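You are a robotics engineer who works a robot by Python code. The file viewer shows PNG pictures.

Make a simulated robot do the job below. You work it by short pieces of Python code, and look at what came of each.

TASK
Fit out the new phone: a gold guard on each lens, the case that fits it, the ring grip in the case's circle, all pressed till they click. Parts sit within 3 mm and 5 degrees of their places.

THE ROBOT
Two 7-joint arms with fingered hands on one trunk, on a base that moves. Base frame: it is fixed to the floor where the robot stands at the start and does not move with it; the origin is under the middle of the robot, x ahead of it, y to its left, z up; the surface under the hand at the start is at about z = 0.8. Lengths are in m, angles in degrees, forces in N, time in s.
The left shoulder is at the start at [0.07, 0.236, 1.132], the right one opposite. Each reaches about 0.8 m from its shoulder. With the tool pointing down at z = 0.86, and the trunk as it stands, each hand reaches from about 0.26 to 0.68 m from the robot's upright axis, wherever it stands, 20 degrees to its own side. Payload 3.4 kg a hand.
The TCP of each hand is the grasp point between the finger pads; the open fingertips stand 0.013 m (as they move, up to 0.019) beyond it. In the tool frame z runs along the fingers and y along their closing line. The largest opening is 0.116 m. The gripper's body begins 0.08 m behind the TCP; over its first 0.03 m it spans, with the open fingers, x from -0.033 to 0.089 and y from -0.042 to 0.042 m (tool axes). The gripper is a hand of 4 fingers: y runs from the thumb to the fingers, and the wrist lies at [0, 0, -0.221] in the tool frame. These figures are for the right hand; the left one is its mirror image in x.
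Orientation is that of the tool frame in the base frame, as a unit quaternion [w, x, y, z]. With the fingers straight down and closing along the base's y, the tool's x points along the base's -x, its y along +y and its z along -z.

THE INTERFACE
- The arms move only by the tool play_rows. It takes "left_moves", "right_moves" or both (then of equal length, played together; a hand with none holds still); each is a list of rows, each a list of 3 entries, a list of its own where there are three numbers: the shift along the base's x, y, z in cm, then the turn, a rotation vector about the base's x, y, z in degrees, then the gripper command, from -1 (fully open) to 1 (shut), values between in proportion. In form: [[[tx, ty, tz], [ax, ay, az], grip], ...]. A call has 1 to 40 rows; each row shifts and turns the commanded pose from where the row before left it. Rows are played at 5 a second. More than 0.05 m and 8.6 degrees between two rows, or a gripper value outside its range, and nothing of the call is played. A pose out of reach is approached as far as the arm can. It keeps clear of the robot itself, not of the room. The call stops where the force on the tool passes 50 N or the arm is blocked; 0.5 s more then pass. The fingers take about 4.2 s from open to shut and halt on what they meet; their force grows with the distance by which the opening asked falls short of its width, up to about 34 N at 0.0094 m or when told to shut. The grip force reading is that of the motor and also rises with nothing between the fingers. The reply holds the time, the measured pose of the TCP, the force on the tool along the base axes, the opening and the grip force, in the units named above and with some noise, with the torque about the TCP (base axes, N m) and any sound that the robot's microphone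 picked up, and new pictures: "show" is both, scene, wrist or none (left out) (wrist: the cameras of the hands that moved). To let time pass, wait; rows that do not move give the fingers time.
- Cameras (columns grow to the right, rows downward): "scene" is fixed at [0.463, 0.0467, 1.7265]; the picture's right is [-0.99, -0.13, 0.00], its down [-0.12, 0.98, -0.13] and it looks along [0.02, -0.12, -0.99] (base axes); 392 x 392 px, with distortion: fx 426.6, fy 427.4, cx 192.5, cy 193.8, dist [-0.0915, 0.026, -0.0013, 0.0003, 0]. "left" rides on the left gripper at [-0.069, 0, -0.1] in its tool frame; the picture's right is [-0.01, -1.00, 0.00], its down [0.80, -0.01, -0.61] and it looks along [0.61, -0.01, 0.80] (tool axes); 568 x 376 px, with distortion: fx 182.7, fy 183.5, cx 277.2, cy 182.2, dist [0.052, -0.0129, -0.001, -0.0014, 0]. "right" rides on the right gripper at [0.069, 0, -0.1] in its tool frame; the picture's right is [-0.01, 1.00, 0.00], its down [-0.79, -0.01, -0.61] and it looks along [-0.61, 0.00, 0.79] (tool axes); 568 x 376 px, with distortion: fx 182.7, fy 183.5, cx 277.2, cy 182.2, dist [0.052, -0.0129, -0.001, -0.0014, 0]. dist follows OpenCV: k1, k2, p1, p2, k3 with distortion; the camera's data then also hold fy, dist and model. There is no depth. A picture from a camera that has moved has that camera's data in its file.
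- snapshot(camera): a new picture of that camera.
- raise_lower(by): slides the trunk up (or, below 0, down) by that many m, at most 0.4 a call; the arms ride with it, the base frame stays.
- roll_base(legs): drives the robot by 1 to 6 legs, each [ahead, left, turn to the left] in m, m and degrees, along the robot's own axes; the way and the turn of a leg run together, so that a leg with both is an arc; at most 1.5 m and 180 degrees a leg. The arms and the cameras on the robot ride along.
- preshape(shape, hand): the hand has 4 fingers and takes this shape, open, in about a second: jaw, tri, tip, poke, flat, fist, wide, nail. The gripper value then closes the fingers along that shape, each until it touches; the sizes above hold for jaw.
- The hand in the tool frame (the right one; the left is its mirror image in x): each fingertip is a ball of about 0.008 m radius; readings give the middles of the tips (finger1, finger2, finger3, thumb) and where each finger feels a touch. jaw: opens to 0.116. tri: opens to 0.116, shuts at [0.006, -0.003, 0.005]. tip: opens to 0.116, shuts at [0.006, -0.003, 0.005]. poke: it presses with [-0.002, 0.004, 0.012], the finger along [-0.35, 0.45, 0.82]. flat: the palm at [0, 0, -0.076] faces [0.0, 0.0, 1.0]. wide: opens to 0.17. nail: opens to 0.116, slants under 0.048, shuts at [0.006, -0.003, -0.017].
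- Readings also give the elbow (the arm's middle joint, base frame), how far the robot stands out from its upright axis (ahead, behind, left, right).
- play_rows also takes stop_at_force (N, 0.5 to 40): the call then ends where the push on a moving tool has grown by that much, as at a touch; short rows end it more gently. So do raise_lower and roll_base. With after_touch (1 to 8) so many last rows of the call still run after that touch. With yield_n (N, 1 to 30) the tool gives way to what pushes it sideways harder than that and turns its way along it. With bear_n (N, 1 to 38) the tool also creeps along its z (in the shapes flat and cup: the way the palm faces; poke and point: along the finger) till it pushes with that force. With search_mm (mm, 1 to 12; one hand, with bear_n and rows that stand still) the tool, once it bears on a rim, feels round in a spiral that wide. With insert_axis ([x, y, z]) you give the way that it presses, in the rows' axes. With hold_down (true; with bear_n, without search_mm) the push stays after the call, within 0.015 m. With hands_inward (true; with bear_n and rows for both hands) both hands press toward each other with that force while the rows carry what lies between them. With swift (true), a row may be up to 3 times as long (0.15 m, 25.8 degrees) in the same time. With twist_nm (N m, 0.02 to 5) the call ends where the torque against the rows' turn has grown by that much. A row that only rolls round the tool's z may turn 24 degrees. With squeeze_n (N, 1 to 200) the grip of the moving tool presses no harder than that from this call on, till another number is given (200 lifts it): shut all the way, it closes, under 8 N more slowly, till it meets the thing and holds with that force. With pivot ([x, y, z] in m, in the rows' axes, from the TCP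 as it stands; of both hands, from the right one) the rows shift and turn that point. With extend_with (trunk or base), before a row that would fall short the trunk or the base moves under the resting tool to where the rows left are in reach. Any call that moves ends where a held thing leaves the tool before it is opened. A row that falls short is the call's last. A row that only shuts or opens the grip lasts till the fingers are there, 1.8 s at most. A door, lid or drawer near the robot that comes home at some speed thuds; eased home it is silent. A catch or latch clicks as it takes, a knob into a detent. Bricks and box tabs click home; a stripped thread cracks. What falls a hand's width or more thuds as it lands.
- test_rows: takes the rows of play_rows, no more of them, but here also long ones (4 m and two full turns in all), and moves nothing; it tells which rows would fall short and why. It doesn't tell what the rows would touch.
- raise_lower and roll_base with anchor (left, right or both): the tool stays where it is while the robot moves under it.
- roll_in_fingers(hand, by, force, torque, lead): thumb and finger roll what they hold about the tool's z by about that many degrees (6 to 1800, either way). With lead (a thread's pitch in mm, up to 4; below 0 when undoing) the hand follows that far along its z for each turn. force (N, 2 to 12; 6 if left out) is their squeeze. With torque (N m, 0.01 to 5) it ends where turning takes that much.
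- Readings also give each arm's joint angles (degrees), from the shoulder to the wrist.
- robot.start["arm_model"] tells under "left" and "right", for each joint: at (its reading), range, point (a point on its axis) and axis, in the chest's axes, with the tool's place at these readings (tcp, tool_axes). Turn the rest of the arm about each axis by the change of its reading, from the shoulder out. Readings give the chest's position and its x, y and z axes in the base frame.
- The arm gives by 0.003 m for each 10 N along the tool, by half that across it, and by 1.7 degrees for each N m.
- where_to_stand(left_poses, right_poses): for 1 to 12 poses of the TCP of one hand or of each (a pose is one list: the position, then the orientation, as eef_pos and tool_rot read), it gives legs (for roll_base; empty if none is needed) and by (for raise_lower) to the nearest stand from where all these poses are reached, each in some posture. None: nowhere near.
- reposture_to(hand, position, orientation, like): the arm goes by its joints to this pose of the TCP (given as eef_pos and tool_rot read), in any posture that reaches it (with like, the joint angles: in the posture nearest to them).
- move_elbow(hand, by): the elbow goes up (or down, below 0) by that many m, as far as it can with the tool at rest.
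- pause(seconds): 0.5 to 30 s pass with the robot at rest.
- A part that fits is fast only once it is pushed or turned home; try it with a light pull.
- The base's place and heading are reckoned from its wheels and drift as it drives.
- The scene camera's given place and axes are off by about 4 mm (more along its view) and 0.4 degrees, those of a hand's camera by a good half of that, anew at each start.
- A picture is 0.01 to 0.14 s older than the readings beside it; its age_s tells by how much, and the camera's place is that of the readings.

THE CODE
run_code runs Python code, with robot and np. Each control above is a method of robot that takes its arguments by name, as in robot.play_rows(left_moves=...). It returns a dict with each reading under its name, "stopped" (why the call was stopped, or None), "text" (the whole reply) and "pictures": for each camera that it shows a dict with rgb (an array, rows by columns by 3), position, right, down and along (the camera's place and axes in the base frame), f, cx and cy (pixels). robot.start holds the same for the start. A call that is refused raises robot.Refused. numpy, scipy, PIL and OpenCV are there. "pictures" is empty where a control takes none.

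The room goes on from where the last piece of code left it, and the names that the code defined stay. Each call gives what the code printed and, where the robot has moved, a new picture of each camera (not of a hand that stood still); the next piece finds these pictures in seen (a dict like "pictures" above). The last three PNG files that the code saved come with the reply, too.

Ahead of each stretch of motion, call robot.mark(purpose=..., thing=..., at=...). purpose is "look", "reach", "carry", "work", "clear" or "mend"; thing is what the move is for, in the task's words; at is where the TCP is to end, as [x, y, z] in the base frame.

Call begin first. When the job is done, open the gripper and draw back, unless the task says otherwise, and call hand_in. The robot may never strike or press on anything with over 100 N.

Request:
begin()

```text
The code runs in /workdir/runs/start0.
clock: 0.0
left_eef_pos: [0.5438, 0.1748, 1.0841]
left_tool_rot: [-0.001, 0.0, 1.0, 0.0]
left_contact_force: [-0.1, -0.4, 0.3]
left_wrist_torque: [0.0, -0.01, -0.01]
left_gripper_width: 0.1157
left_gripper_force: 0.0
left_shape: jaw
left_fingertips: [[-0.0197, 0.0656, 0.0047], [0.0185, 0.0669, 0.0048], [0.0186, -0.0659, 0.0057], [-0.0192, -0.0664, 0.0059]]
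left_joint angles: [98.0, 27.9, -69.3, 70.0, -91.7, 115.2, -47.0]
left_elbow: [0.3207, 0.3418, 1.1767]
right_eef_pos: [0.3549, -0.2059, 1.097]
right_tool_rot: [-0.001, 0.0, 1.0, 0.0]
right_contact_force: [0.2, -0.5, 0.0]
right_wrist_torque: [0.01, 0.05, 0.02]
right_gripper_width: 0.1157
right_gripper_force: 0.0
right_shape: jaw
right_fingertips: [[0.0192, 0.0658, 0.0053], [-0.0186, 0.0662, 0.0045], [-0.0192, -0.066, 0.0052], [0.0195, -0.0658, 0.0047]]
right_joint angles: [-17.4, 130.7, 45.9, 119.6, 134.0, -87.8, -38.6]
right_elbow: [0.1481, -0.4288, 1.3108]
trunk travel left (down, up): [-0.638, 0.302]
robot x, y, heading: [0.0022, -0.0002, 0.1]
stands out: [0.64, 0.263, 0.415, 0.505]
chest position: [0.0032, -0.0004, 1.132]
chest axes: [[1.0, 0.0, -0.0027], [0.0, 1.0, 0.0003], [0.0027, -0.0003, 1.0]]
at 0 s; pictures: scene, right, left
```

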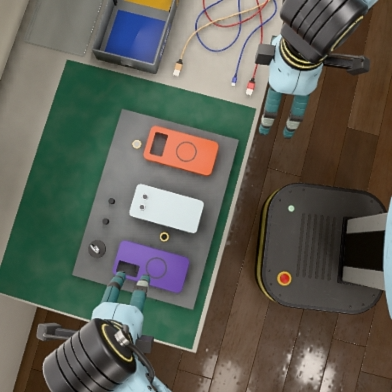

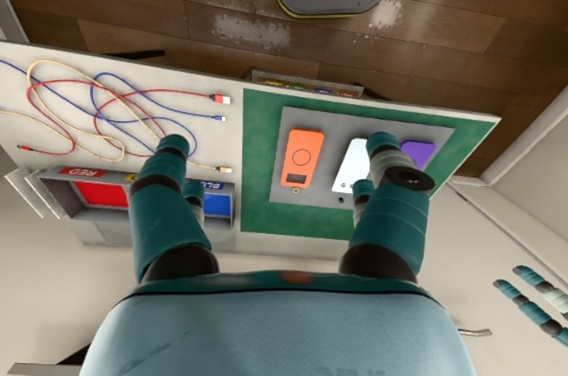

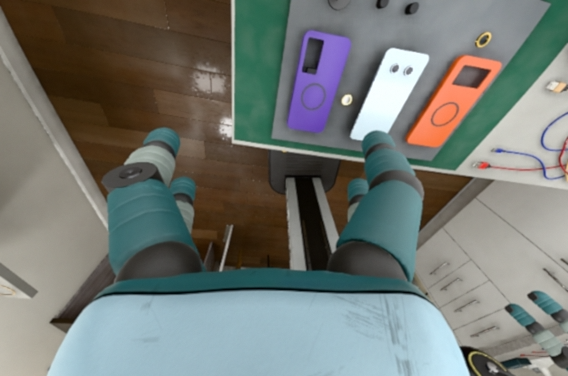

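```python
import cv2, json
from PIL import Image
print(robot.start.keys())
P=robot.start['pictures']
for k,v in P.items():
    print(k,{a:(b if a!='rgb' else b.shape) for a,b in v.items()})
print(robot.start['arm_model'])
def save(name,img,box=None,s=4):
    if box is not None:
        x0,y0,x1,y1=box; img=img[y0:y1,x0:x1]
    im=cv2.resize(img,None,fx=s,fy=s,interpolation=cv2.INTER_CUBIC)
    Image.fromarray(im).save(name)
save('a.png',P['scene']['rgb'],(60,100,260,320),5)
save('b.png',P['left']['rgb'],(260,0,540,180),4)
save('c.png',P['right']['rgb'],(250,90,470,240),5)
```

```text
dict_keys(['stopped', 'text', 'clock', 'left_eef_pos', 'left_tool_rot', 'left_contact_force', 'left_wrist_torque', 'left_gripper_width', 'left_gripper_force', 'left_shape', 'left_fingertips', 'left_joint angles', 'left_elbow', 'right_eef_pos', 'right_tool_rot', 'right_contact_force', 'right_wrist_torque', 'right_gripper_width', 'right_gripper_force', 'right_shape', 'right_fingertips', 'right_joint angles', 'right_elbow', 'trunk travel left (down, up)', 'robot x, y, heading', 'stands out', 'chest position', 'chest axes', 'pictures', 'arm_model'])
scene {'position': array([0.463 , 0.0467, 1.7265]), 'right': array([-0.9921, -0.1257,  0.    ]), 'down': array([-0.1247,  0.9842, -0.1255]), 'along': array([ 0.0158, -0.1245, -0.9921]), 'f': 426.6, 'cx': 192.5, 'cy': 193.8, 'fy': 427.4, 'dist': array([-0.0915,  0.026 , -0.0013,  0.0003,  0.    ]), 'model': 'radial', 'age_s': 0.127, 'rgb': (392, 392, 3)}
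right {'position': array([ 0.2857, -0.2054,  1.1982]), 'right': array([ 1.05e-02,  1.00e+00, -1.00e-04]), 'down': array([ 0.7946, -0.0083,  0.607 ]), 'along': array([ 0.6069, -0.0064, -0.7947]), 'f': 182.7, 'cx': 277.2, 'cy': 182.2, 'fy': 183.5, 'dist': array([ 0.052 , -0.0129, -0.001 , -0.0014,  0.    ]), 'model': 'radial', 'age_s': 0.112, 'rgb': (376, 568, 3)}
left {'position': array([0.6125, 0.1752, 1.1834]), 'right': array([ 0.01  , -1.    , -0.0018]), 'down': array([-0.7948, -0.009 ,  0.6068]), 'along': array([-0.6068, -0.0046, -0.7948]), 'f': 182.7, 'cx': 277.2, 'cy': 182.2, 'fy': 183.5, 'dist': array([ 0.052 , -0.0129, -0.001 , -0.0014,  0.    ]), 'model': 'radial', 'age_s': 0.115, 'rgb': (376, 568, 3)}
{'left': {'at': [97.98, 27.89, -69.34, 69.97, -91.68, 115.24, -47.02], 'range': [[-66.0, 170.0], [-23.0, 147.0], [-147.0, 147.0], [2.0, 144.0], [-164.0, 164.0], [-115.0, 115.0], [-172.0, 172.0]], 'point': [[0.067, 0.1695, 0.0002], [0.067, 0.2364, 0.0002], [0.1388, 0.2748, 0.0104], [0.3173, 0.3407, 0.0462], [0.4012, 0.3015, 0.0872], [0.5373, 0.1743, 0.1758], [0.5376, 0.1742, 0.1208]], 'axis': [[0.0, -1.0, 0.0003], [-0.1414, 0.0003, 0.9899], [-0.8749, -0.4678, -0.1249], [0.2958, -0.3122, -0.9028], [-0.6599, 0.6166, -0.4294], [0.6818, 0.7316, 0.0029], [-0.0044, 0.0002, 1.0]], 'slides': [False, False, False, False, False, False, False], 'tcp': [0.5383, 0.1742, -0.0456], 'tool_axes': [[-1.0, 0.0, -0.0044], [0.0, 1.0, -0.0002], [0.0044, -0.0002, -1.0]]}, 'right': {'at': [-17.45, 130.71, 45.89, 119.56, 133.95, -87.83, -38.6], 'range': [[-66.0, 170.0], [-23.0, 147.0], [-147.0, 147.0], [2.0, 144.0], [-164.0, 164.0], [-115.0, 115.0], [-172.0, 172.0]], 'point': [[0.067, -0.1689, 0.0003], [0.067, -0.2358, 0.0003], [0.0829, -0.2979, 0.0515], [0.1437, -0.4296, 0.1797], [0.2207,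 -0.366, 0.1962], [0.3493, -0.2047, 0.1889], [0.3496, -0.2048, 0.1339]], 'axis': [[0.0, -1.0, 0.0003], [-0.9548, 0.0001, 0.2973], [0.1939, -0.7579, 0.6229], [-0.5287, 0.4542, 0.7171], [0.6231, 0.7813, -0.0354], [0.7819, -0.6234, 0.0034], [0.0042, -0.0001, -1.0]], 'slides': [False, False, False, False, False, False, False], 'tcp': [0.3503, -0.2048, -0.0325], 'tool_axes': [[-1.0, -0.0006, -0.0042], [-0.0006, 1.0, -0.0001], [0.0042, -0.0001, -1.0]]}}
at 0 s; pictures: a.png, b.png, c.png
```

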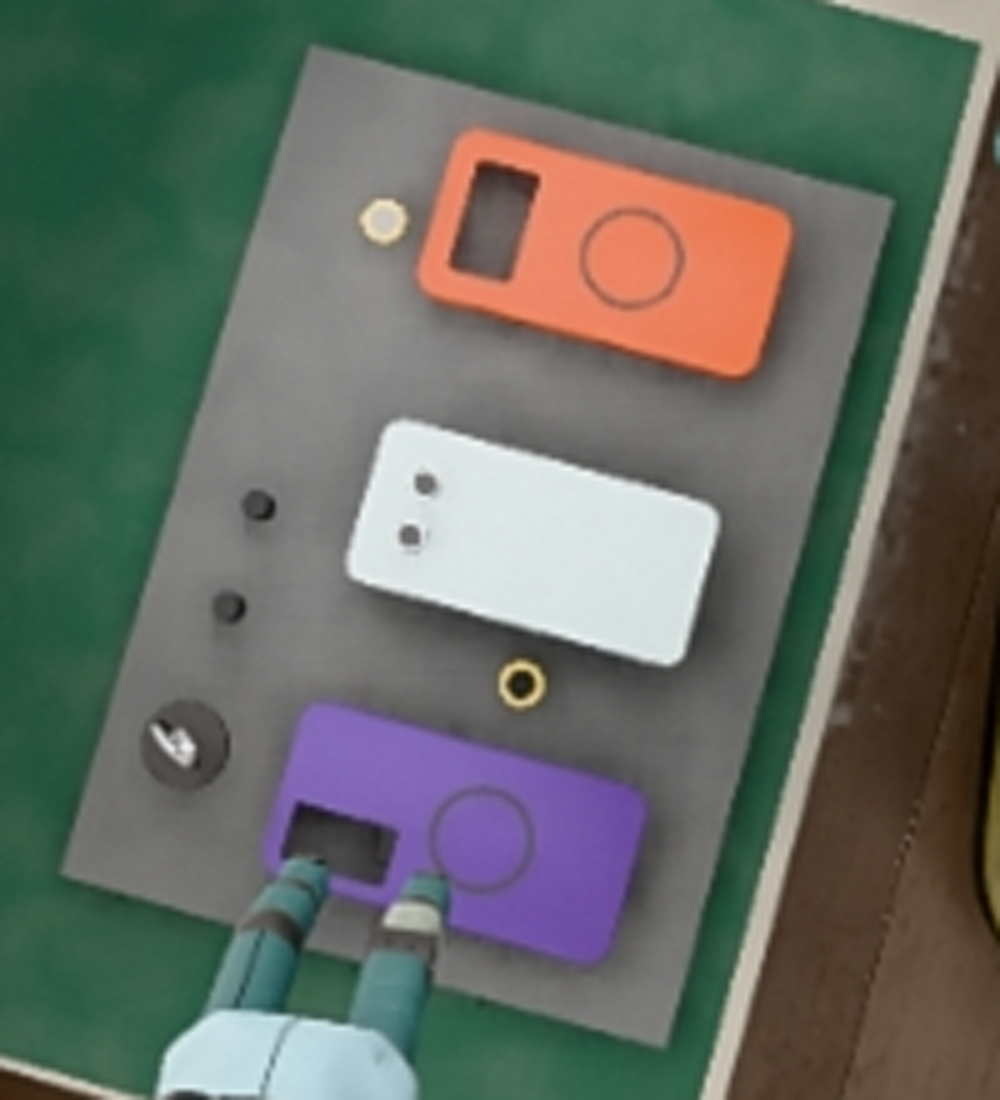

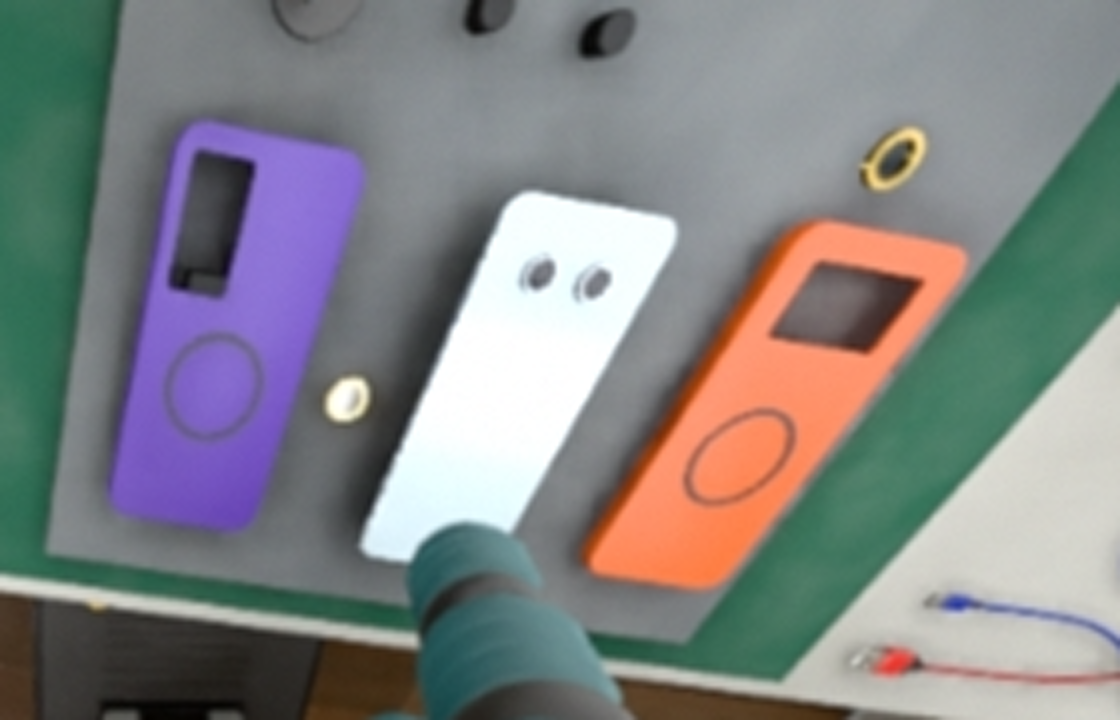

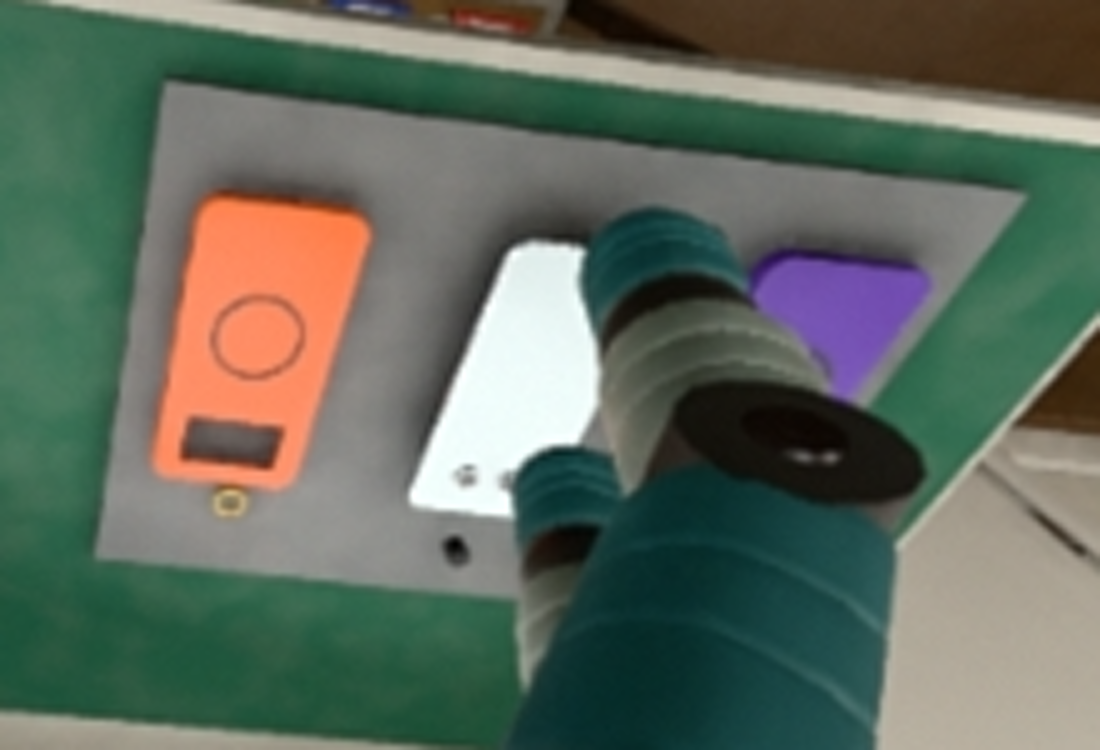

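```python
from scipy.spatial.transform import Rotation as Rot
def K(c): return np.array([[c['f'],0,c['cx']],[0,c['fy'],c['cy']],[0,0,1.]])
def Rm(c): return np.stack([c['right'],c['down'],c['along']],1)
def ray(c,uv):
    p=cv2.undistortPointsIter(np.array(uv,float).reshape(-1,1,2),K(c),np.array(c['dist']),None,None,(3,100,1e-9)).reshape(-1,2)
    d=np.c_[p,np.ones(len(p))]@Rm(c).T
    return d/np.linalg.norm(d,axis=1,keepdims=True)
def onz(c,uv,z):
    d=ray(c,uv); t=(z-c['position'][2])/d[:,2]
    return np.squeeze(c['position']+d*t[:,None])
def proj(c,X):
    X=np.array(X,float).reshape(-1,3)
    Xc=(X-c['position'])@Rm(c)
    return np.squeeze(cv2.projectPoints(Xc,np.zeros(3),np.zeros(3),K(c),np.array(c['dist']))[0])
def tri(obs):
    A=np.zeros((3,3));b=np.zeros(3)
    for c,uv in obs:
        d=ray(c,uv)[0];M=np.eye(3)-np.outer(d,d);A+=M;b+=M@c['position']
    X=np.linalg.solve(A,b)
    return X,[np.round(proj(c,X)-np.array(uv),2) for c,uv in obs]
def avg(cam,n=12):
    ims=[];cs=[]
    for i in range(n):
        r=robot.snapshot(camera=cam); c=r['pictures'][cam]; ims.append(c['rgb'].astype(float)); cs.append(c)
    c=dict(c); c['rgb']=np.clip(np.mean(ims,0)+.5,0,255).astype(np.uint8); c['f32']=np.mean(ims,0)
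    for k in ['position','right','down','along']: c[k]=np.mean([x[k] for x in cs],0)
    return c
S0=avg('scene');L0=avg('left');R0=avg('right')
print(robot.snapshot(camera='scene')['text'])
def view(name,c,box,s=8,pts=None,gamma=1,grid=10):
    img=c['rgb'] if isinstance(c,dict) else c
    x0,y0,x1,y1=box
    im=img[y0:y1,x0:x1]
    if gamma!=1: im=(255*(im/255.)**gamma).astype(np.uint8)
    im=cv2.resize(im,None,fx=s,fy=s,interpolation=cv2.INTER_CUBIC).copy()
    if grid:
        for x in range((x0//grid+1)*grid,x1,grid):
            X=int((x-x0+.5)*s); cv2.line(im,(X,0),(X,8),(255,255,0),1); cv2.putText(im,str(x),(X-12,20),0,.4,(255,255,0),1)
        for y in range((y0//grid+1)*grid,y1,grid):
            Y=int((y-y0+.5)*s); cv2.line(im,(0,Y),(8,Y),(255,255,0),1); cv2.putText(im,str(y),(10,Y+4),0,.4,(255,255,0),1)
    if pts is not None:
        for p in np.array(pts).reshape(-1,2):
            cv2.circle(im,(int(round((p[0]-x0+.5)*s)),int(round((p[1]-y0+.5)*s))),1,(255,0,0),-1)
    Image.fromarray(im).save(name)
view('a.png',S0,(80,180,210,300),8)
view('b.png',L0,(280,0,520,160),5)
view('c.png',S0,(115,110,235,240),8)
for c in (S0,L0,R0): print(c['position'],c['along'])
```

```text
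taken
[0.463  0.0467 1.7265] [ 0.0158 -0.1245 -0.9921]
[0.6125 0.1752 1.1834] [-0.6068 -0.0046 -0.7948]
[ 0.2857 -0.2054  1.1982] [ 0.6069 -0.0064 -0.7947]
at 0 s; pictures: a.png, b.png, c.png
```

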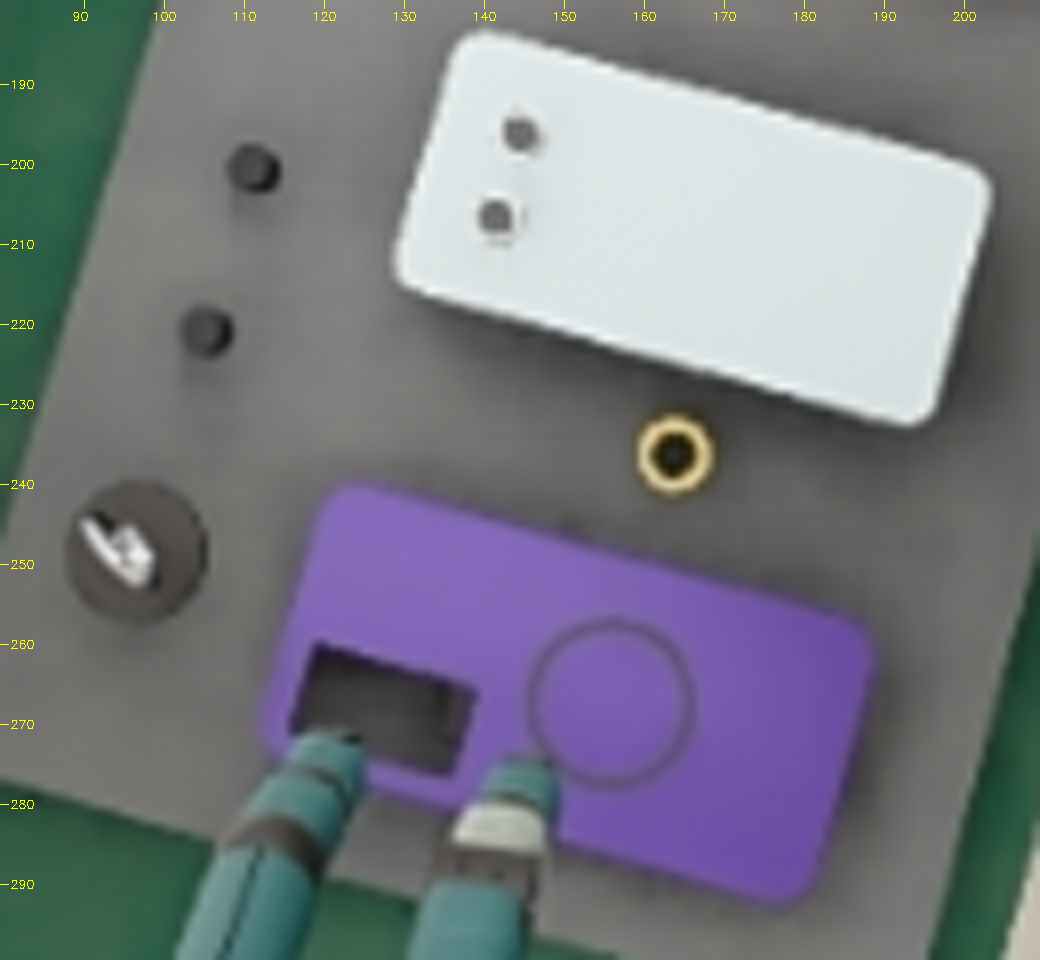

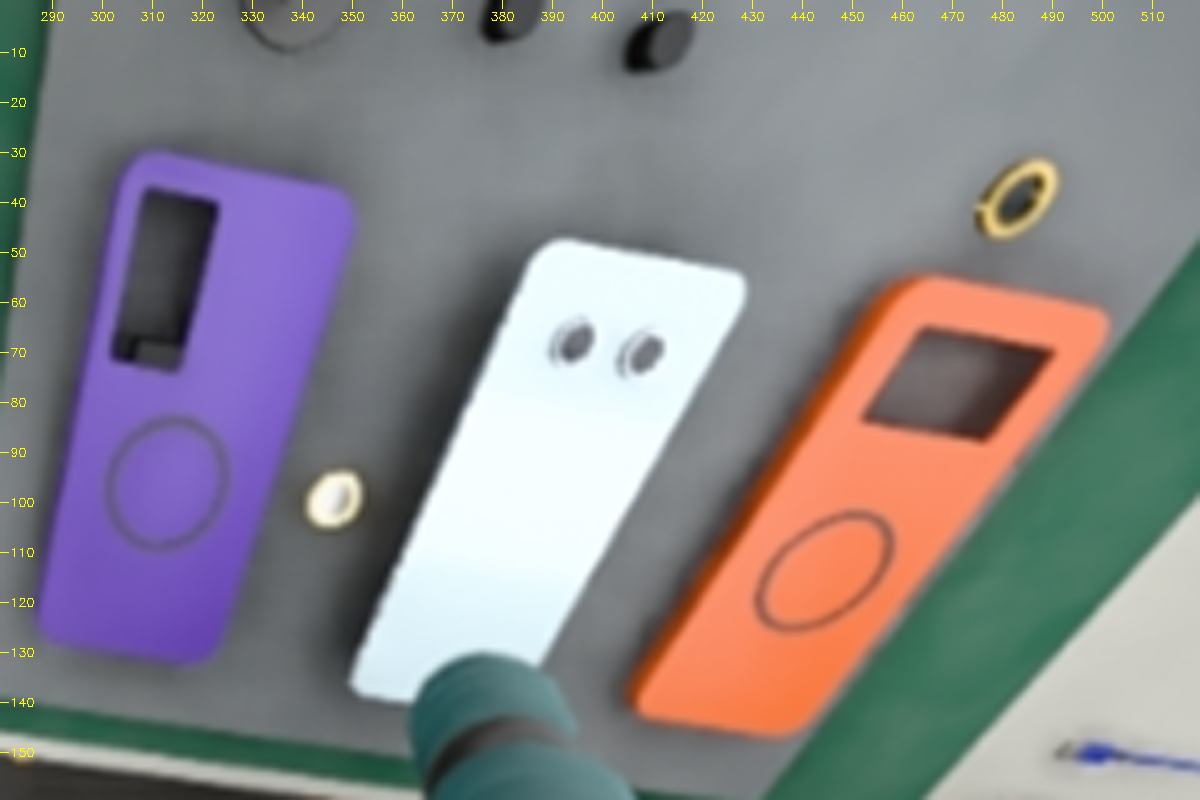

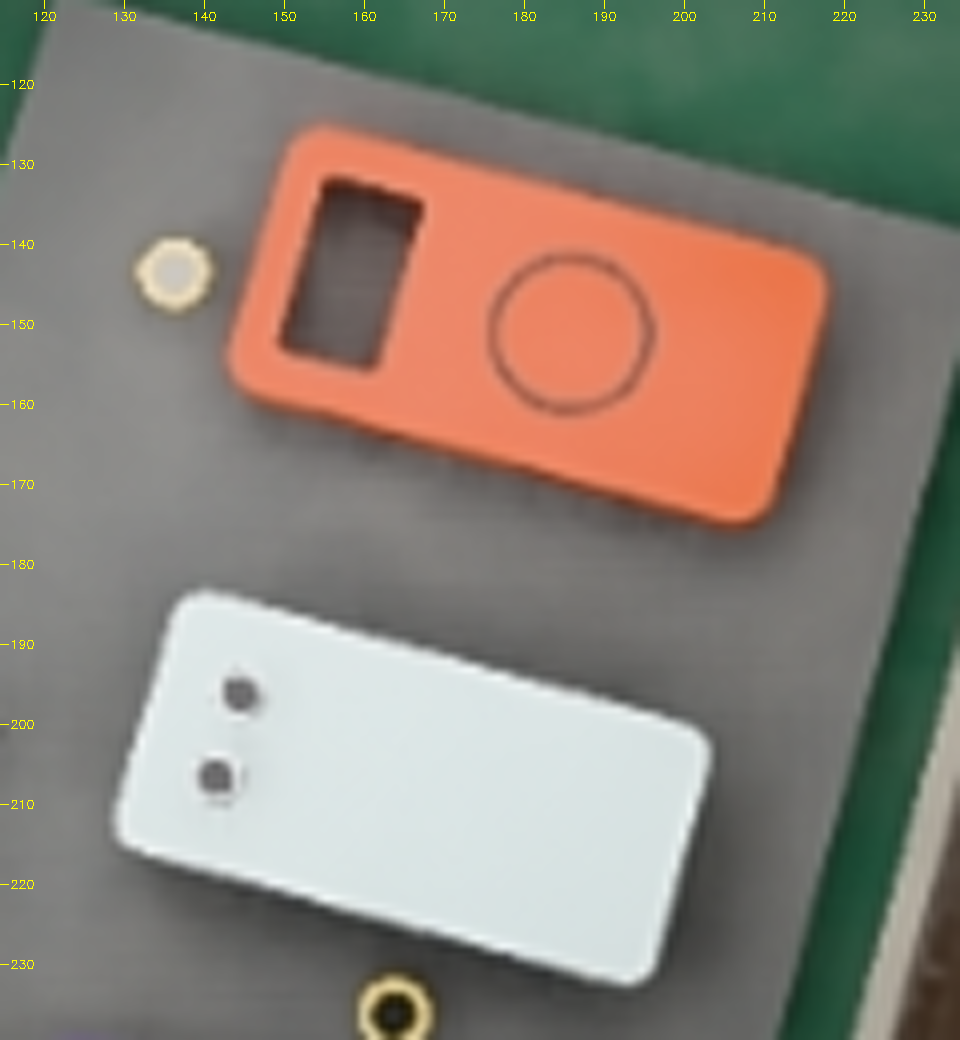

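```python
F={'lensA':[(S0,(144.4,196.1)),(L0,(408.6,70.2))],
'lensB':[(S0,(141.4,206.5)),(L0,(394.5,68))],
'g1':[(S0,(163.8,236.3)),(L0,(346.4,99.3))],
'g2':[(S0,(136.3,143.6)),(L0,(483.3,39.1)),(R0,(295.3,189.9))],
'ocirc':[(S0,(185.9,151.2)),(L0,(444.4,113.7)),(R0,(301.1,156.9))],
'pcirc':[(S0,(155.9,267.4)),(L0,(313.1,96.1))],
'peg1':[(S0,(110.8,200.4)),(L0,(412.8,6.8))],
'matc1':[(S0,(238.4,140.0)),(L0,(432.4,159.8)),(R0,(282.4,105.6))],
'matc2':[(S0,(193.2,309.5)),(L0,(271.3,137.7)),(R0,(455.2,127.7))],
'matc3':[(S0,(121.8,108.3)),(R0,(268.6,201.2))],
}
for k,v in F.items():
    X,e=tri(v);print(k,X.round(4),e)
def ortho(c,z,xr,yr,res=0.00025,img=None):
    # picture up = +x, left=+y
    xs=np.arange(xr[1],xr[0],-res);ys=np.arange(yr[1],yr[0],-res)
    Y,X=np.meshgrid(ys,xs)
    Pts=np.stack([X,Y,np.full_like(X,z)],-1).reshape(-1,3)
    Xc=(Pts-c['position'])@Rm(c)
    x=Xc[:,0]/Xc[:,2];y=Xc[:,1]/Xc[:,2];k1,k2,p1,p2,k3=c['dist'];r2=x*x+y*y
    f=1+k1*r2+k2*r2*r2
    u=(x*f+2*p1*x*y+p2*(r2+2*x*x))*c['f']+c['cx'];v=(y*f+p1*(r2+2*y*y)+2*p2*x*y)*c['fy']+c['cy']
    im=cv2.remap(c['rgb'] if img is None else img,u.reshape(X.shape).astype(np.float32),v.reshape(X.shape).astype(np.float32),cv2.INTER_CUBIC)
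    return im
def oview(name,c,z,xr,yr,res=0.00025,pts=None,gamma=1,step=0.01,circ=None):
    im=ortho(c,z,xr,yr,res).copy()
    if gamma!=1: im=(255*(im/255.)**gamma).astype(np.uint8)
    for x in np.arange(np.ceil(xr[0]/step)*step,xr[1],step):
        r=int(round((xr[1]-x)/res));cv2.line(im,(0,r),(8,r),(255,255,0),1);cv2.putText(im,'%d'%round(x*1000),(10,r+4),0,.4,(255,255,0),1)
    for y in np.arange(np.ceil(yr[0]/step)*step,yr[1],step):
        q=int(round((yr[1]-y)/res));cv2.line(im,(q,0),(q,8),(255,255,0),1);cv2.putText(im,'%d'%round(y*1000),(q-12,20),0,.4,(255,255,0),1)
    if pts is not None:
        for p in pts: cv2.drawMarker(im,(int(round((yr[1]-p[1])/res)),int(round((xr[1]-p[0])/res))),(255,0,0),0,8,1)
    if circ is not None:
        for p,r in circ: cv2.circle(im,(int(round((yr[1]-p[1])/res)),int(round((xr[1]-p[0])/res))),int(round(r/res)),(255,0,0),1)
    if name: Image.fromarray(im).save(name)
    return im
oview('a.png',S0,0.81,(0.36,0.72),(-0.24,0.18),0.0004,step=0.02)
oview('b.png',L0,0.81,(0.36,0.72),(-0.24,0.18),0.0004,step=0.02)
oview('c.png',R0,0.81,(0.36,0.72),(-0.24,0.18),0.0004,step=0.02);
```

```text
lensA [ 0.5751 -0.0472  0.8188] [array([1.78, 1.19]), array([ 2.66, -2.91])]
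lensB [ 0.5784 -0.0242  0.8164] [array([1.88, 1.33]), array([ 2.74, -3.12])]
g1 [0.5244 0.0336 0.7909] [array([1.6 , 1.91]), array([ 2.46, -2.19])]
g2 [ 0.6137 -0.1597  0.8017] [array([0.59, 2.45]), array([ 5.11, -2.65]), array([-0.61, -0.71])]
ocirc [ 0.5016 -0.1527  0.8149] [array([0.52, 2.78]), array([ 3.94, -1.34]), array([-0.78, -0.69])]
pcirc [0.5322 0.1023 0.8037] [array([1.25, 2.14]), array([ 2.44, -1.91])]
peg1 [ 0.6524 -0.0326  0.7894] [array([1.43, 0.6 ]), array([ 1.89, -3.1 ])]
matc1 [ 0.3905 -0.1973  0.7992] [array([0.12, 2.24]), array([ 2.41, -0.53]), array([-0.76, -0.8 ])]
matc2 [0.445  0.1816 0.7993] [array([-0.25,  2.38]), array([ 2.54, -0.75]), array([ 0.79, -0.62])]
matc3 [ 0.6586 -0.2377  0.804 ] [array([0.29, 1.46]), array([-0.99,  0.49])]
at 0 s; pictures: a.png, b.png, c.png
```

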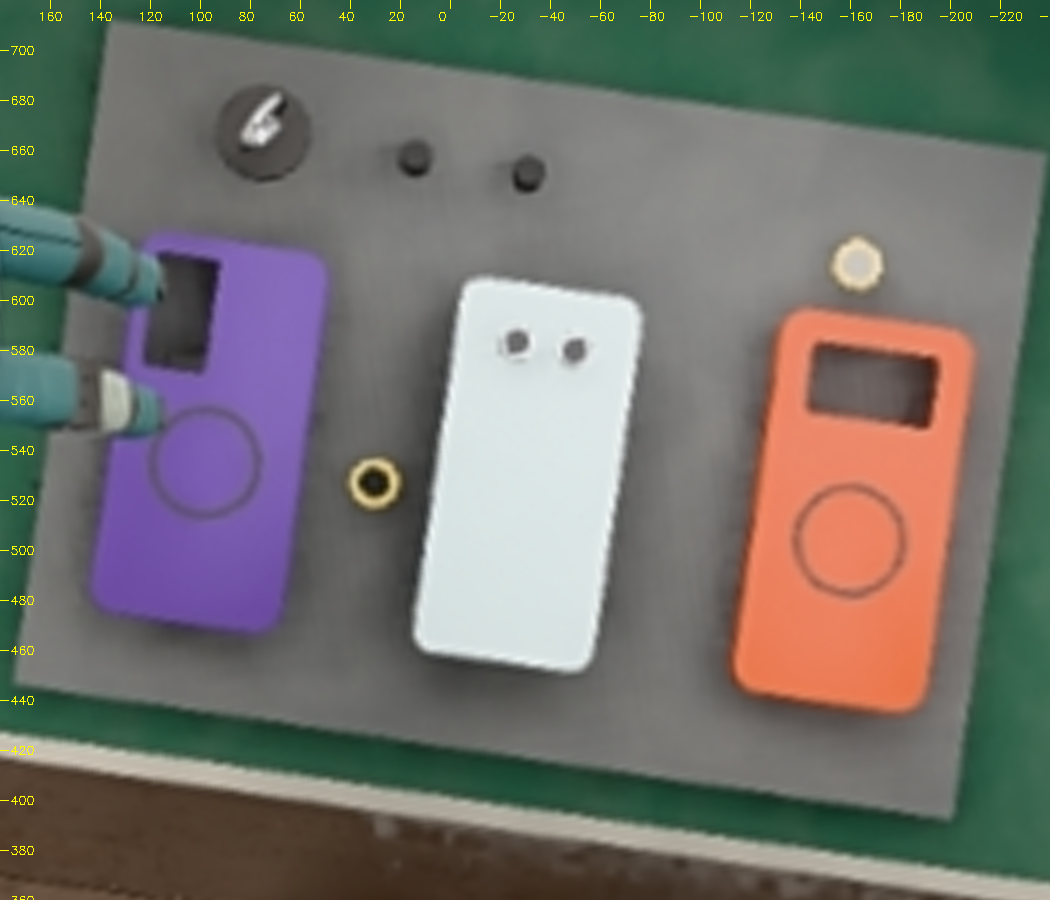

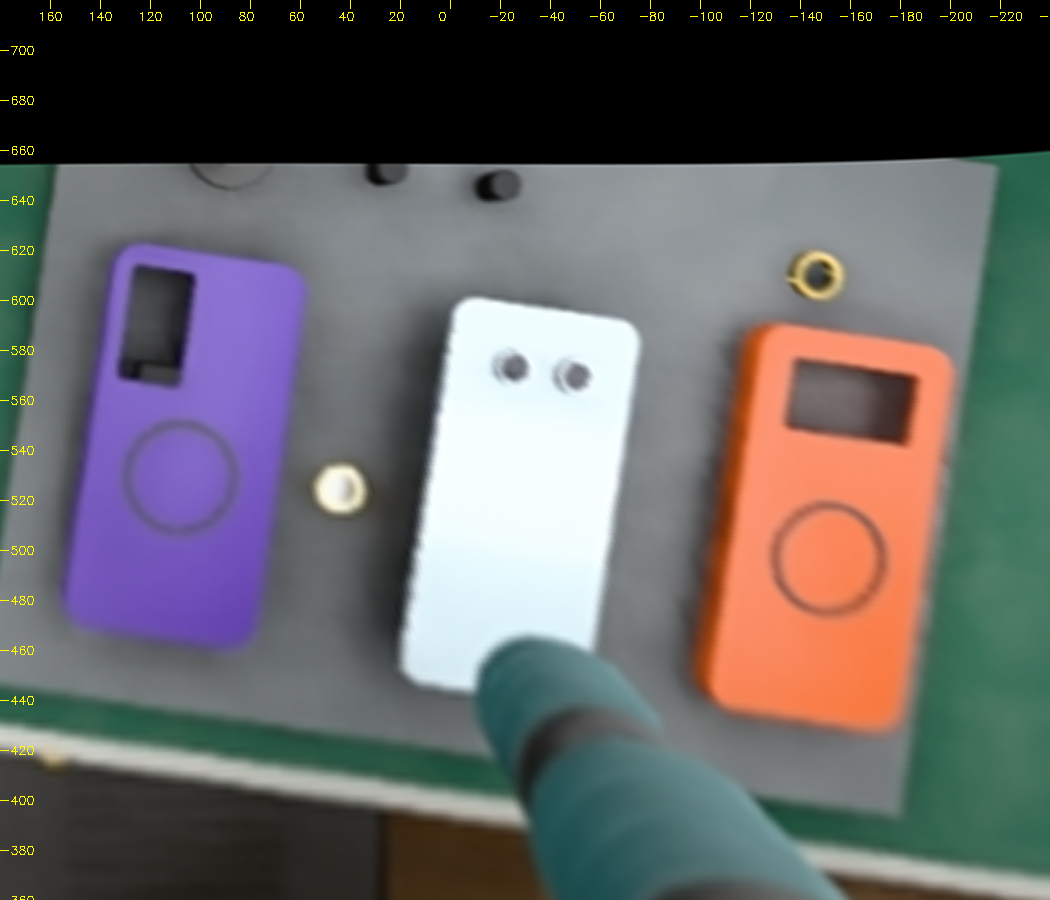

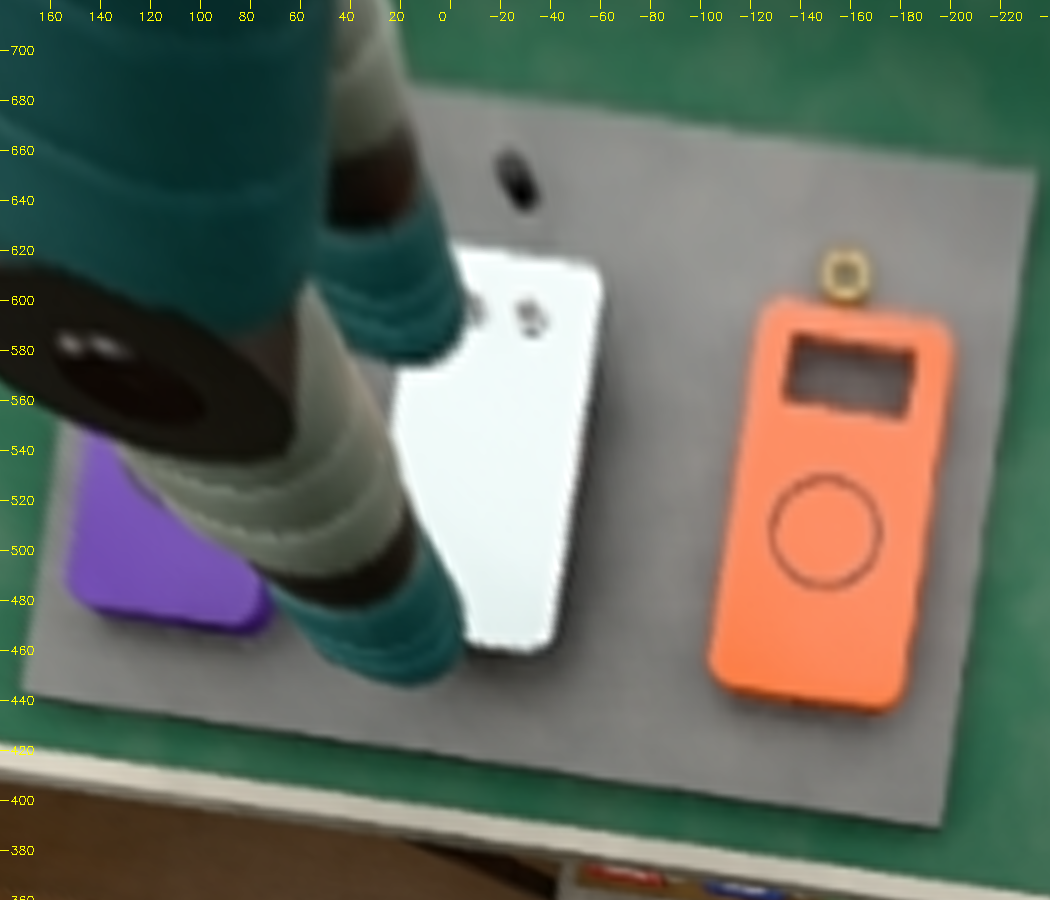

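```python
def Rtool(yaw): return Rot.from_euler('z',yaw,degrees=True)*Rot.from_quat([0,1,0,0])
def q_(R): x,y,z,w=R.as_quat(); return [float(w),float(x),float(y),float(z)]
def R_(q): return Rot.from_quat([q[1],q[2],q[3],q[0]])
def pose(p,yaw): return [float(a) for a in p]+q_(Rtool(yaw))
for y1 in (83,-97):
    ps=[pose((0.612,-0.158,0.80),-7),pose((0.578,-0.045,0.83),y1),pose((0.525,0.035,0.80),y1),pose((0.515,-0.153,0.815),-7),pose((0.53,-0.028,0.84),-7),pose((0.667,0.078,0.81),y1),pose((0.667,0.078,0.9),y1)]
    print(robot.where_to_stand(right_poses=ps)['text'])
print(robot.where_to_stand(left_poses=[pose((0.667,0.078,0.81),0),pose((0.525,0.035,0.80),83),pose((0.578,-0.022,0.83),83)])['text'])
view('a.png',R0,(180,0,520,140),3,gamma=.6,grid=20)
view('b.png',L0,(200,120,440,280),4,gamma=.6,grid=20)
view('c.png',S0,(0,0,392,392),3,gamma=.7,grid=20)
for z in (0.1,0.2,0.3): print(onz(S0,[(256,245),(265,195),(262,295)],z))
print(onz(R0,[(330,17)],0.1),onz(R0,[(330,17)],0.2))
```

```text
legs: [[0.15, 0.075, 0.0], [0.0, 0.0, 15.0]]
by: 0.0
legs: [[0.15, 0.075, 0.0], [0.0, 0.0, 15.0]]
by: 0.0
legs: [[0.15, -0.075, 0.0]]
by: 0.0
[[ 0.22498467  0.00647816  0.1       ]
 [ 0.21130016 -0.18783438  0.1       ]
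 [ 0.18150051  0.18975187  0.1       ]]
[[ 0.23961826  0.00895107  0.2       ]
 [ 0.2267751  -0.17341481  0.2       ]
 [ 0.19880758  0.1809568   0.2       ]]
[[ 0.25425185  0.01142397  0.3       ]
 [ 0.24225003 -0.15899523  0.3       ]
 [ 0.21611465  0.17216173  0.3       ]]
[0.21885916 0.02808163 0.1       ] [0.22494556 0.00682123 0.2       ]
at 0 s; pictures: scene, a.png, b.png, c.png
```

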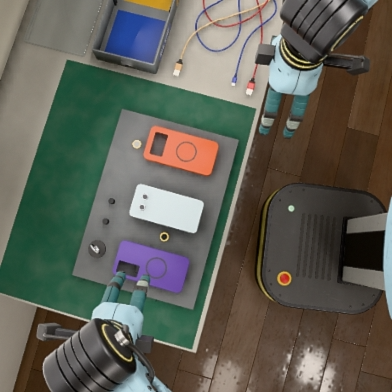

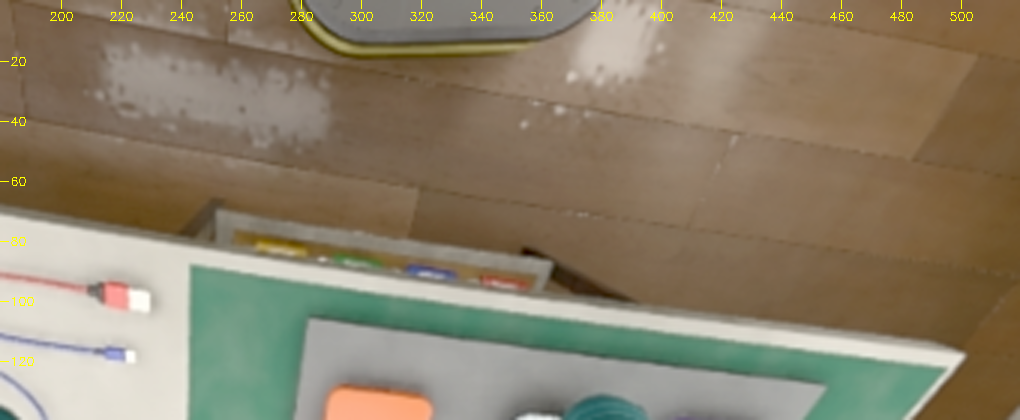

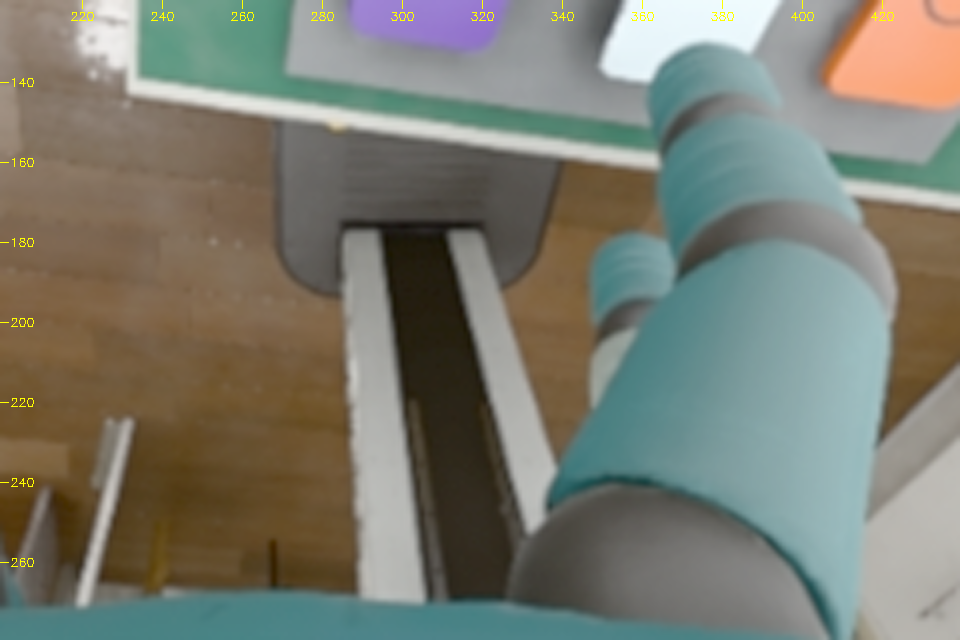

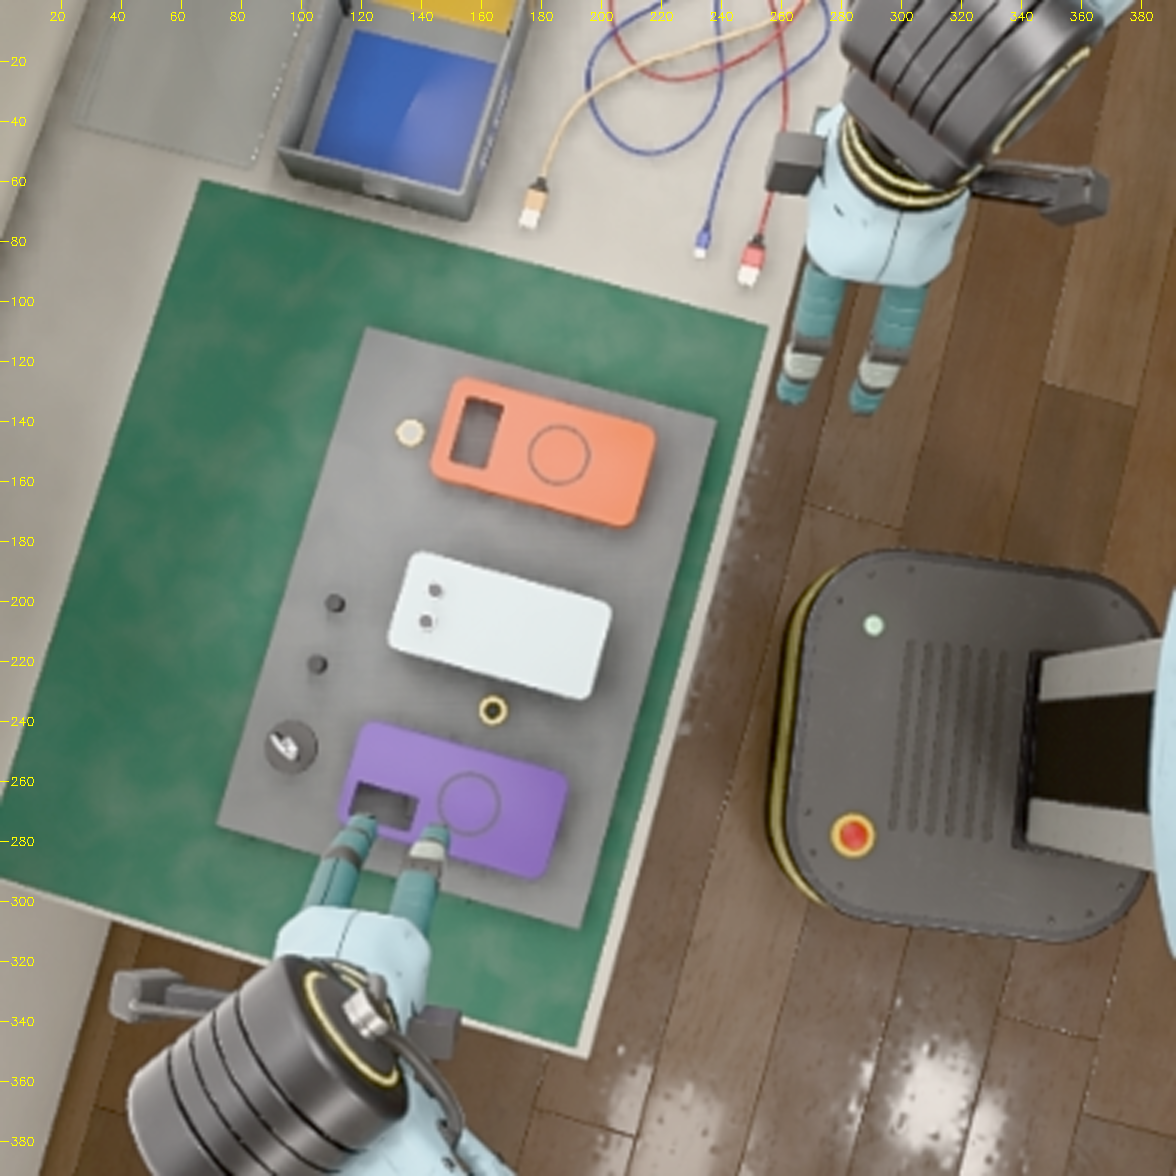

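```python
from scipy.optimize import least_squares
AM=robot.start['arm_model']['right']
def fk(q,am=AM):
    R=np.eye(3);t=np.zeros(3);pts=[]
    for i in range(7):
        p=np.array(am['point'][i]);a=np.array(am['axis'][i]);pts.append(R@p+t)
        Ri=Rot.from_rotvec(a/np.linalg.norm(a)*np.radians(q[i]-am['at'][i])).as_matrix()
        t=R@(p-Ri@p)+t;R=R@Ri
    return R@np.array(am['tcp'])+t,R@np.array(am['tool_axes']).T,pts
lo,hi=np.array(AM['range']).T
def ik(p,R,q0):
    def f(q):
        a,b,_=fk(q);return np.r_[(a-p)*1000,Rot.from_matrix(b@R.as_matrix().T).as_rotvec()*300,(q-q0)*0.005,((q-(lo+hi)/2)/(hi-lo)*2)**4*0.5]
    s=least_squares(f,np.clip(q0,lo+1,hi-1),bounds=(lo,hi));return s.x,np.linalg.norm(s.fun[:6])
for b in [(0.12,0.12)]:
  for y1 in (83,-97):
    q=np.array(AM['at'])
    for p,y in [((0.612,-0.158,0.80),-7),((0.578,-0.045,0.83),y1),((0.525,0.035,0.80),y1),((0.515,-0.153,0.815),-7),((0.53,-0.028,0.84),-7),((0.667,0.078,0.81),-35),((0.667,0.078,0.9),-35)]:
        q,e=ik(np.array(p)-[b[0],b[1],1.132],Rtool(y),q);print(b,p,y,q.round(0),round(e,2))
```

```text
(0.12, 0.12) (0.612, -0.158, 0.8) -7 [-66. 140.  34.  92. 112. -51. -48.] 0.0
(0.12, 0.12) (0.578, -0.045, 0.83) 83 [ -66.  147.   45.  103.  106.  -57. -116.] 1.0
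(0.12, 0.12) (0.525, 0.035, 0.8) 83 [-66. 147.  47. 118.  96. -51. -97.] 45.94
(0.12, 0.12) (0.515, -0.153, 0.815) -7 [-51. 129.  25. 119.  97. -51. -32.] 0.0
(0.12, 0.12) (0.53, -0.028, 0.84) -7 [-63. 145.  46. 115. 101. -57. -15.] 0.0
(0.12, 0.12) (0.667, 0.078, 0.81) -35 [-66. 147.  50. 102. 105. -50.   4.] 122.72
(0.12, 0.12) (0.667, 0.078, 0.9) -35 [-66. 147.  61.  98. 108. -63.   3.] 94.95
(0.12, 0.12) (0.612, -0.158, 0.8) -7 [-66. 140.  34.  92. 112. -51. -48.] 0.0
(0.12, 0.12) (0.578, -0.045, 0.83) -97 [-66. 147.  45. 103. 106. -57.  64.] 0.99
(0.12, 0.12) (0.525, 0.035, 0.8) -97 [-66. 147.  47. 118.  96. -51.  83.] 45.94
(0.12, 0.12) (0.515, -0.153, 0.815) -7 [-52. 128.  26. 119.  97. -52. -31.] 0.0
(0.12, 0.12) (0.53, -0.028, 0.84) -7 [-63. 145.  46. 115. 101. -57. -15.] 0.0
(0.12, 0.12) (0.667, 0.078, 0.81) -35 [-66. 147.  50. 102. 105. -50.   4.] 122.72
(0.12, 0.12) (0.667, 0.078, 0.9) -35 [-66. 147.  61.  98. 108. -63.   3.] 94.95
at 0 s; pictures: none, as the robot has not moved
```

```python
AM=robot.start['arm_model']['left']
fk.__defaults__=(AM,)
lo,hi=np.array(AM['range']).T
for b in [(0.09,-0.15)]:
  for y1 in (83,-97):
    q=np.array(AM['at'])
    for p,y in [((0.612,-0.158,0.9),-7),((0.612,-0.158,0.80),-7),((0.578,-0.045,0.83),y1),((0.525,0.035,0.80),y1),((0.515,-0.153,0.815),-7),((0.53,-0.028,0.84),-7),((0.667,0.078,0.81),-35),((0.667,0.078,0.9),-35)]:
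        q,e=ik(np.array(p)-[b[0],b[1],1.132],Rtool(y),q);print(b,p,y,q.round(0),round(e,2),(fk(q)[2][3]).round(2))
# same poses shifted to the present stand
sh=np.array([-0.09,0.15,0])
ps=[pose(np.array(p)+sh,y) for p,y in [((0.612,-0.158,0.80),-7),((0.578,-0.045,0.83),-97),((0.525,0.035,0.80),-97),((0.515,-0.153,0.815),-7),((0.53,-0.028,0.84),-7),((0.667,0.078,0.81),-35)]]
print(robot.where_to_stand(left_poses=ps)['text'])
```

```text
(0.09, -0.15) (0.612, -0.158, 0.9) -7 [ 88.   6. -90.  65. -91.  89. -38.] 0.0 [ 0.34  0.24 -0.01]
(0.09, -0.15) (0.612, -0.158, 0.8) -7 [ 80.   4. -96.  60. -95.  79. -40.] 0.0 [ 0.34  0.23 -0.05]
(0.09, -0.15) (0.578, -0.045, 0.83) 83 [ 84.  31. -97.  90. -95.  80.  53.] 0.0 [ 0.32  0.35 -0.03]
(0.09, -0.15) (0.525, 0.035, 0.8) 83 [  81.   49.  -99.  108. -101.   77.   53.] 0.0 [ 0.26  0.43 -0.04]
(0.09, -0.15) (0.515, -0.153, 0.815) -7 [  84.   15. -100.   92.  -96.   79.  -19.] 0.0 [ 0.34  0.28 -0.03]
(0.09, -0.15) (0.53, -0.028, 0.84) -7 [  88.   39. -100.  105.  -95.   80.  -30.] 0.0 [ 0.3   0.39 -0.01]
(0.09, -0.15) (0.667, 0.078, 0.81) -35 [ 83.  33. -97.  64. -91.  78. -93.] 0.0 [ 0.31  0.36 -0.03]
(0.09, -0.15) (0.667, 0.078, 0.9) -35 [ 93.  35. -97.  68. -86.  86. -92.] 0.0 [0.31 0.37 0.01]
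(0.09, -0.15) (0.612, -0.158, 0.9) -7 [ 88.   6. -90.  65. -91.  89. -38.] 0.0 [ 0.34  0.24 -0.01]
(0.09, -0.15) (0.612, -0.158, 0.8) -7 [ 80.   4. -96.  60. -95.  79. -40.] 0.0 [ 0.34  0.23 -0.05]
(0.09, -0.15) (0.578, -0.045, 0.83) -97 [  86.   30.  -99.   90.  -94.   79. -126.] 0.0 [ 0.32  0.35 -0.02]
(0.09, -0.15) (0.525, 0.035, 0.8) -97 [  82.   49. -101.  108. -100.   76. -127.] 0.0 [ 0.26  0.43 -0.03]
(0.09, -0.15) (0.515, -0.153, 0.815) -7 [ 82.  16. -98.  92. -98.  80. -19.] 0.0 [ 0.33  0.28 -0.04]
(0.09, -0.15) (0.53, -0.028, 0.84) -7 [ 87.  39. -99. 105. -95.  80. -30.] 0.0 [ 0.3   0.39 -0.02]
(0.09, -0.15) (0.667, 0.078, 0.81) -35 [ 82.  33. -96.  64. -91.  78. -93.] 0.0 [ 0.31  0.36 -0.04]
(0.09, -0.15) (0.667, 0.078, 0.9) -35 [ 93.  35. -97.  68. -86.  86. -92.] 0.0 [0.31 0.37 0.01]
legs: [[0.075, 0.0, 0.0]]
by: 0.0
at 0 s; pictures: scene
```

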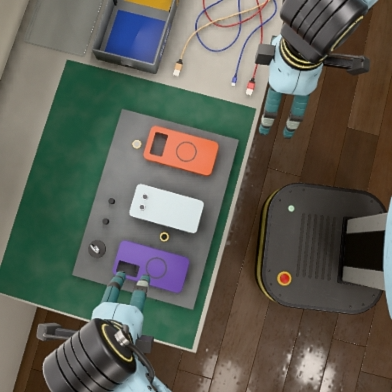

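```python
def rows_between(p0,R0_,p1,R1,g):
    return [((np.array(p1)-p0)*100).tolist(),(R1*R0_.inv()).as_rotvec(degrees=True).tolist(),g]
W=[((0.612,-0.158,0.9),-7),((0.612,-0.158,0.785),-7),((0.578,-0.045,0.83),-97),((0.525,0.035,0.785),-97),((0.515,-0.153,0.81),-7),((0.53,-0.028,0.84),-7),((0.667,0.078,0.8),-35),((0.667,0.078,0.9),-35)]
for b in [(0.09,-0.15),(0.11,-0.17),(0.11,-0.2)]:
    sh=-np.array([b[0],b[1],0]);p=np.array(robot.start['left_eef_pos']);R=R_(robot.start['left_tool_rot']);rows=[]
    for w,y in W:
        rows.append(rows_between(p,R,np.array(w)+sh,Rtool(y),-1));p=np.array(w)+sh;R=Rtool(y)
    print(b,robot.test_rows(left_moves=rows)['text'])
    print([robot.where_to_stand(left_poses=[pose(np.array(w)+sh,y)])['legs'] for w,y in W])
```

```text
(0.09, -0.15) every row is in reach
left fingertips at the last pose, as now bent (base frame): [[0.629, 0.27, 0.895], [0.598, 0.292, 0.895], [0.523, 0.184, 0.895], [0.554, 0.162, 0.895]]
[[[0.075, 0.0, 0.0]], [[0.075, 0.0, 0.0]], [], [], [], [], [[0.075, 0.0, 0.0]], [[0.075, 0.0, 0.0]]]
(0.11, -0.17) every row is in reach
left fingertips at the last pose, as now bent (base frame): [[0.609, 0.29, 0.895], [0.578, 0.312, 0.895], [0.503, 0.204, 0.895], [0.534, 0.182, 0.895]]
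[[[0.0, -0.075, 0.0]], [[0.075, 0.0, 0.0]], [], [], [], [], [[0.075, 0.0, 0.0]], [[0.075, 0.0, 0.0]]]
(0.11, -0.2) every row is in reach
left fingertips at the last pose, as now bent (base frame): [[0.609, 0.32, 0.895], [0.578, 0.342, 0.895], [0.503, 0.234, 0.895], [0.534, 0.212, 0.895]]
[[[0.075, 0.0, 0.0]], [[0.075, 0.0, 0.0]], [], [], [], [], [[0.075, 0.0, 0.0]], [[0.075, 0.0, 0.0]]]
at 0 s; pictures: scene
```

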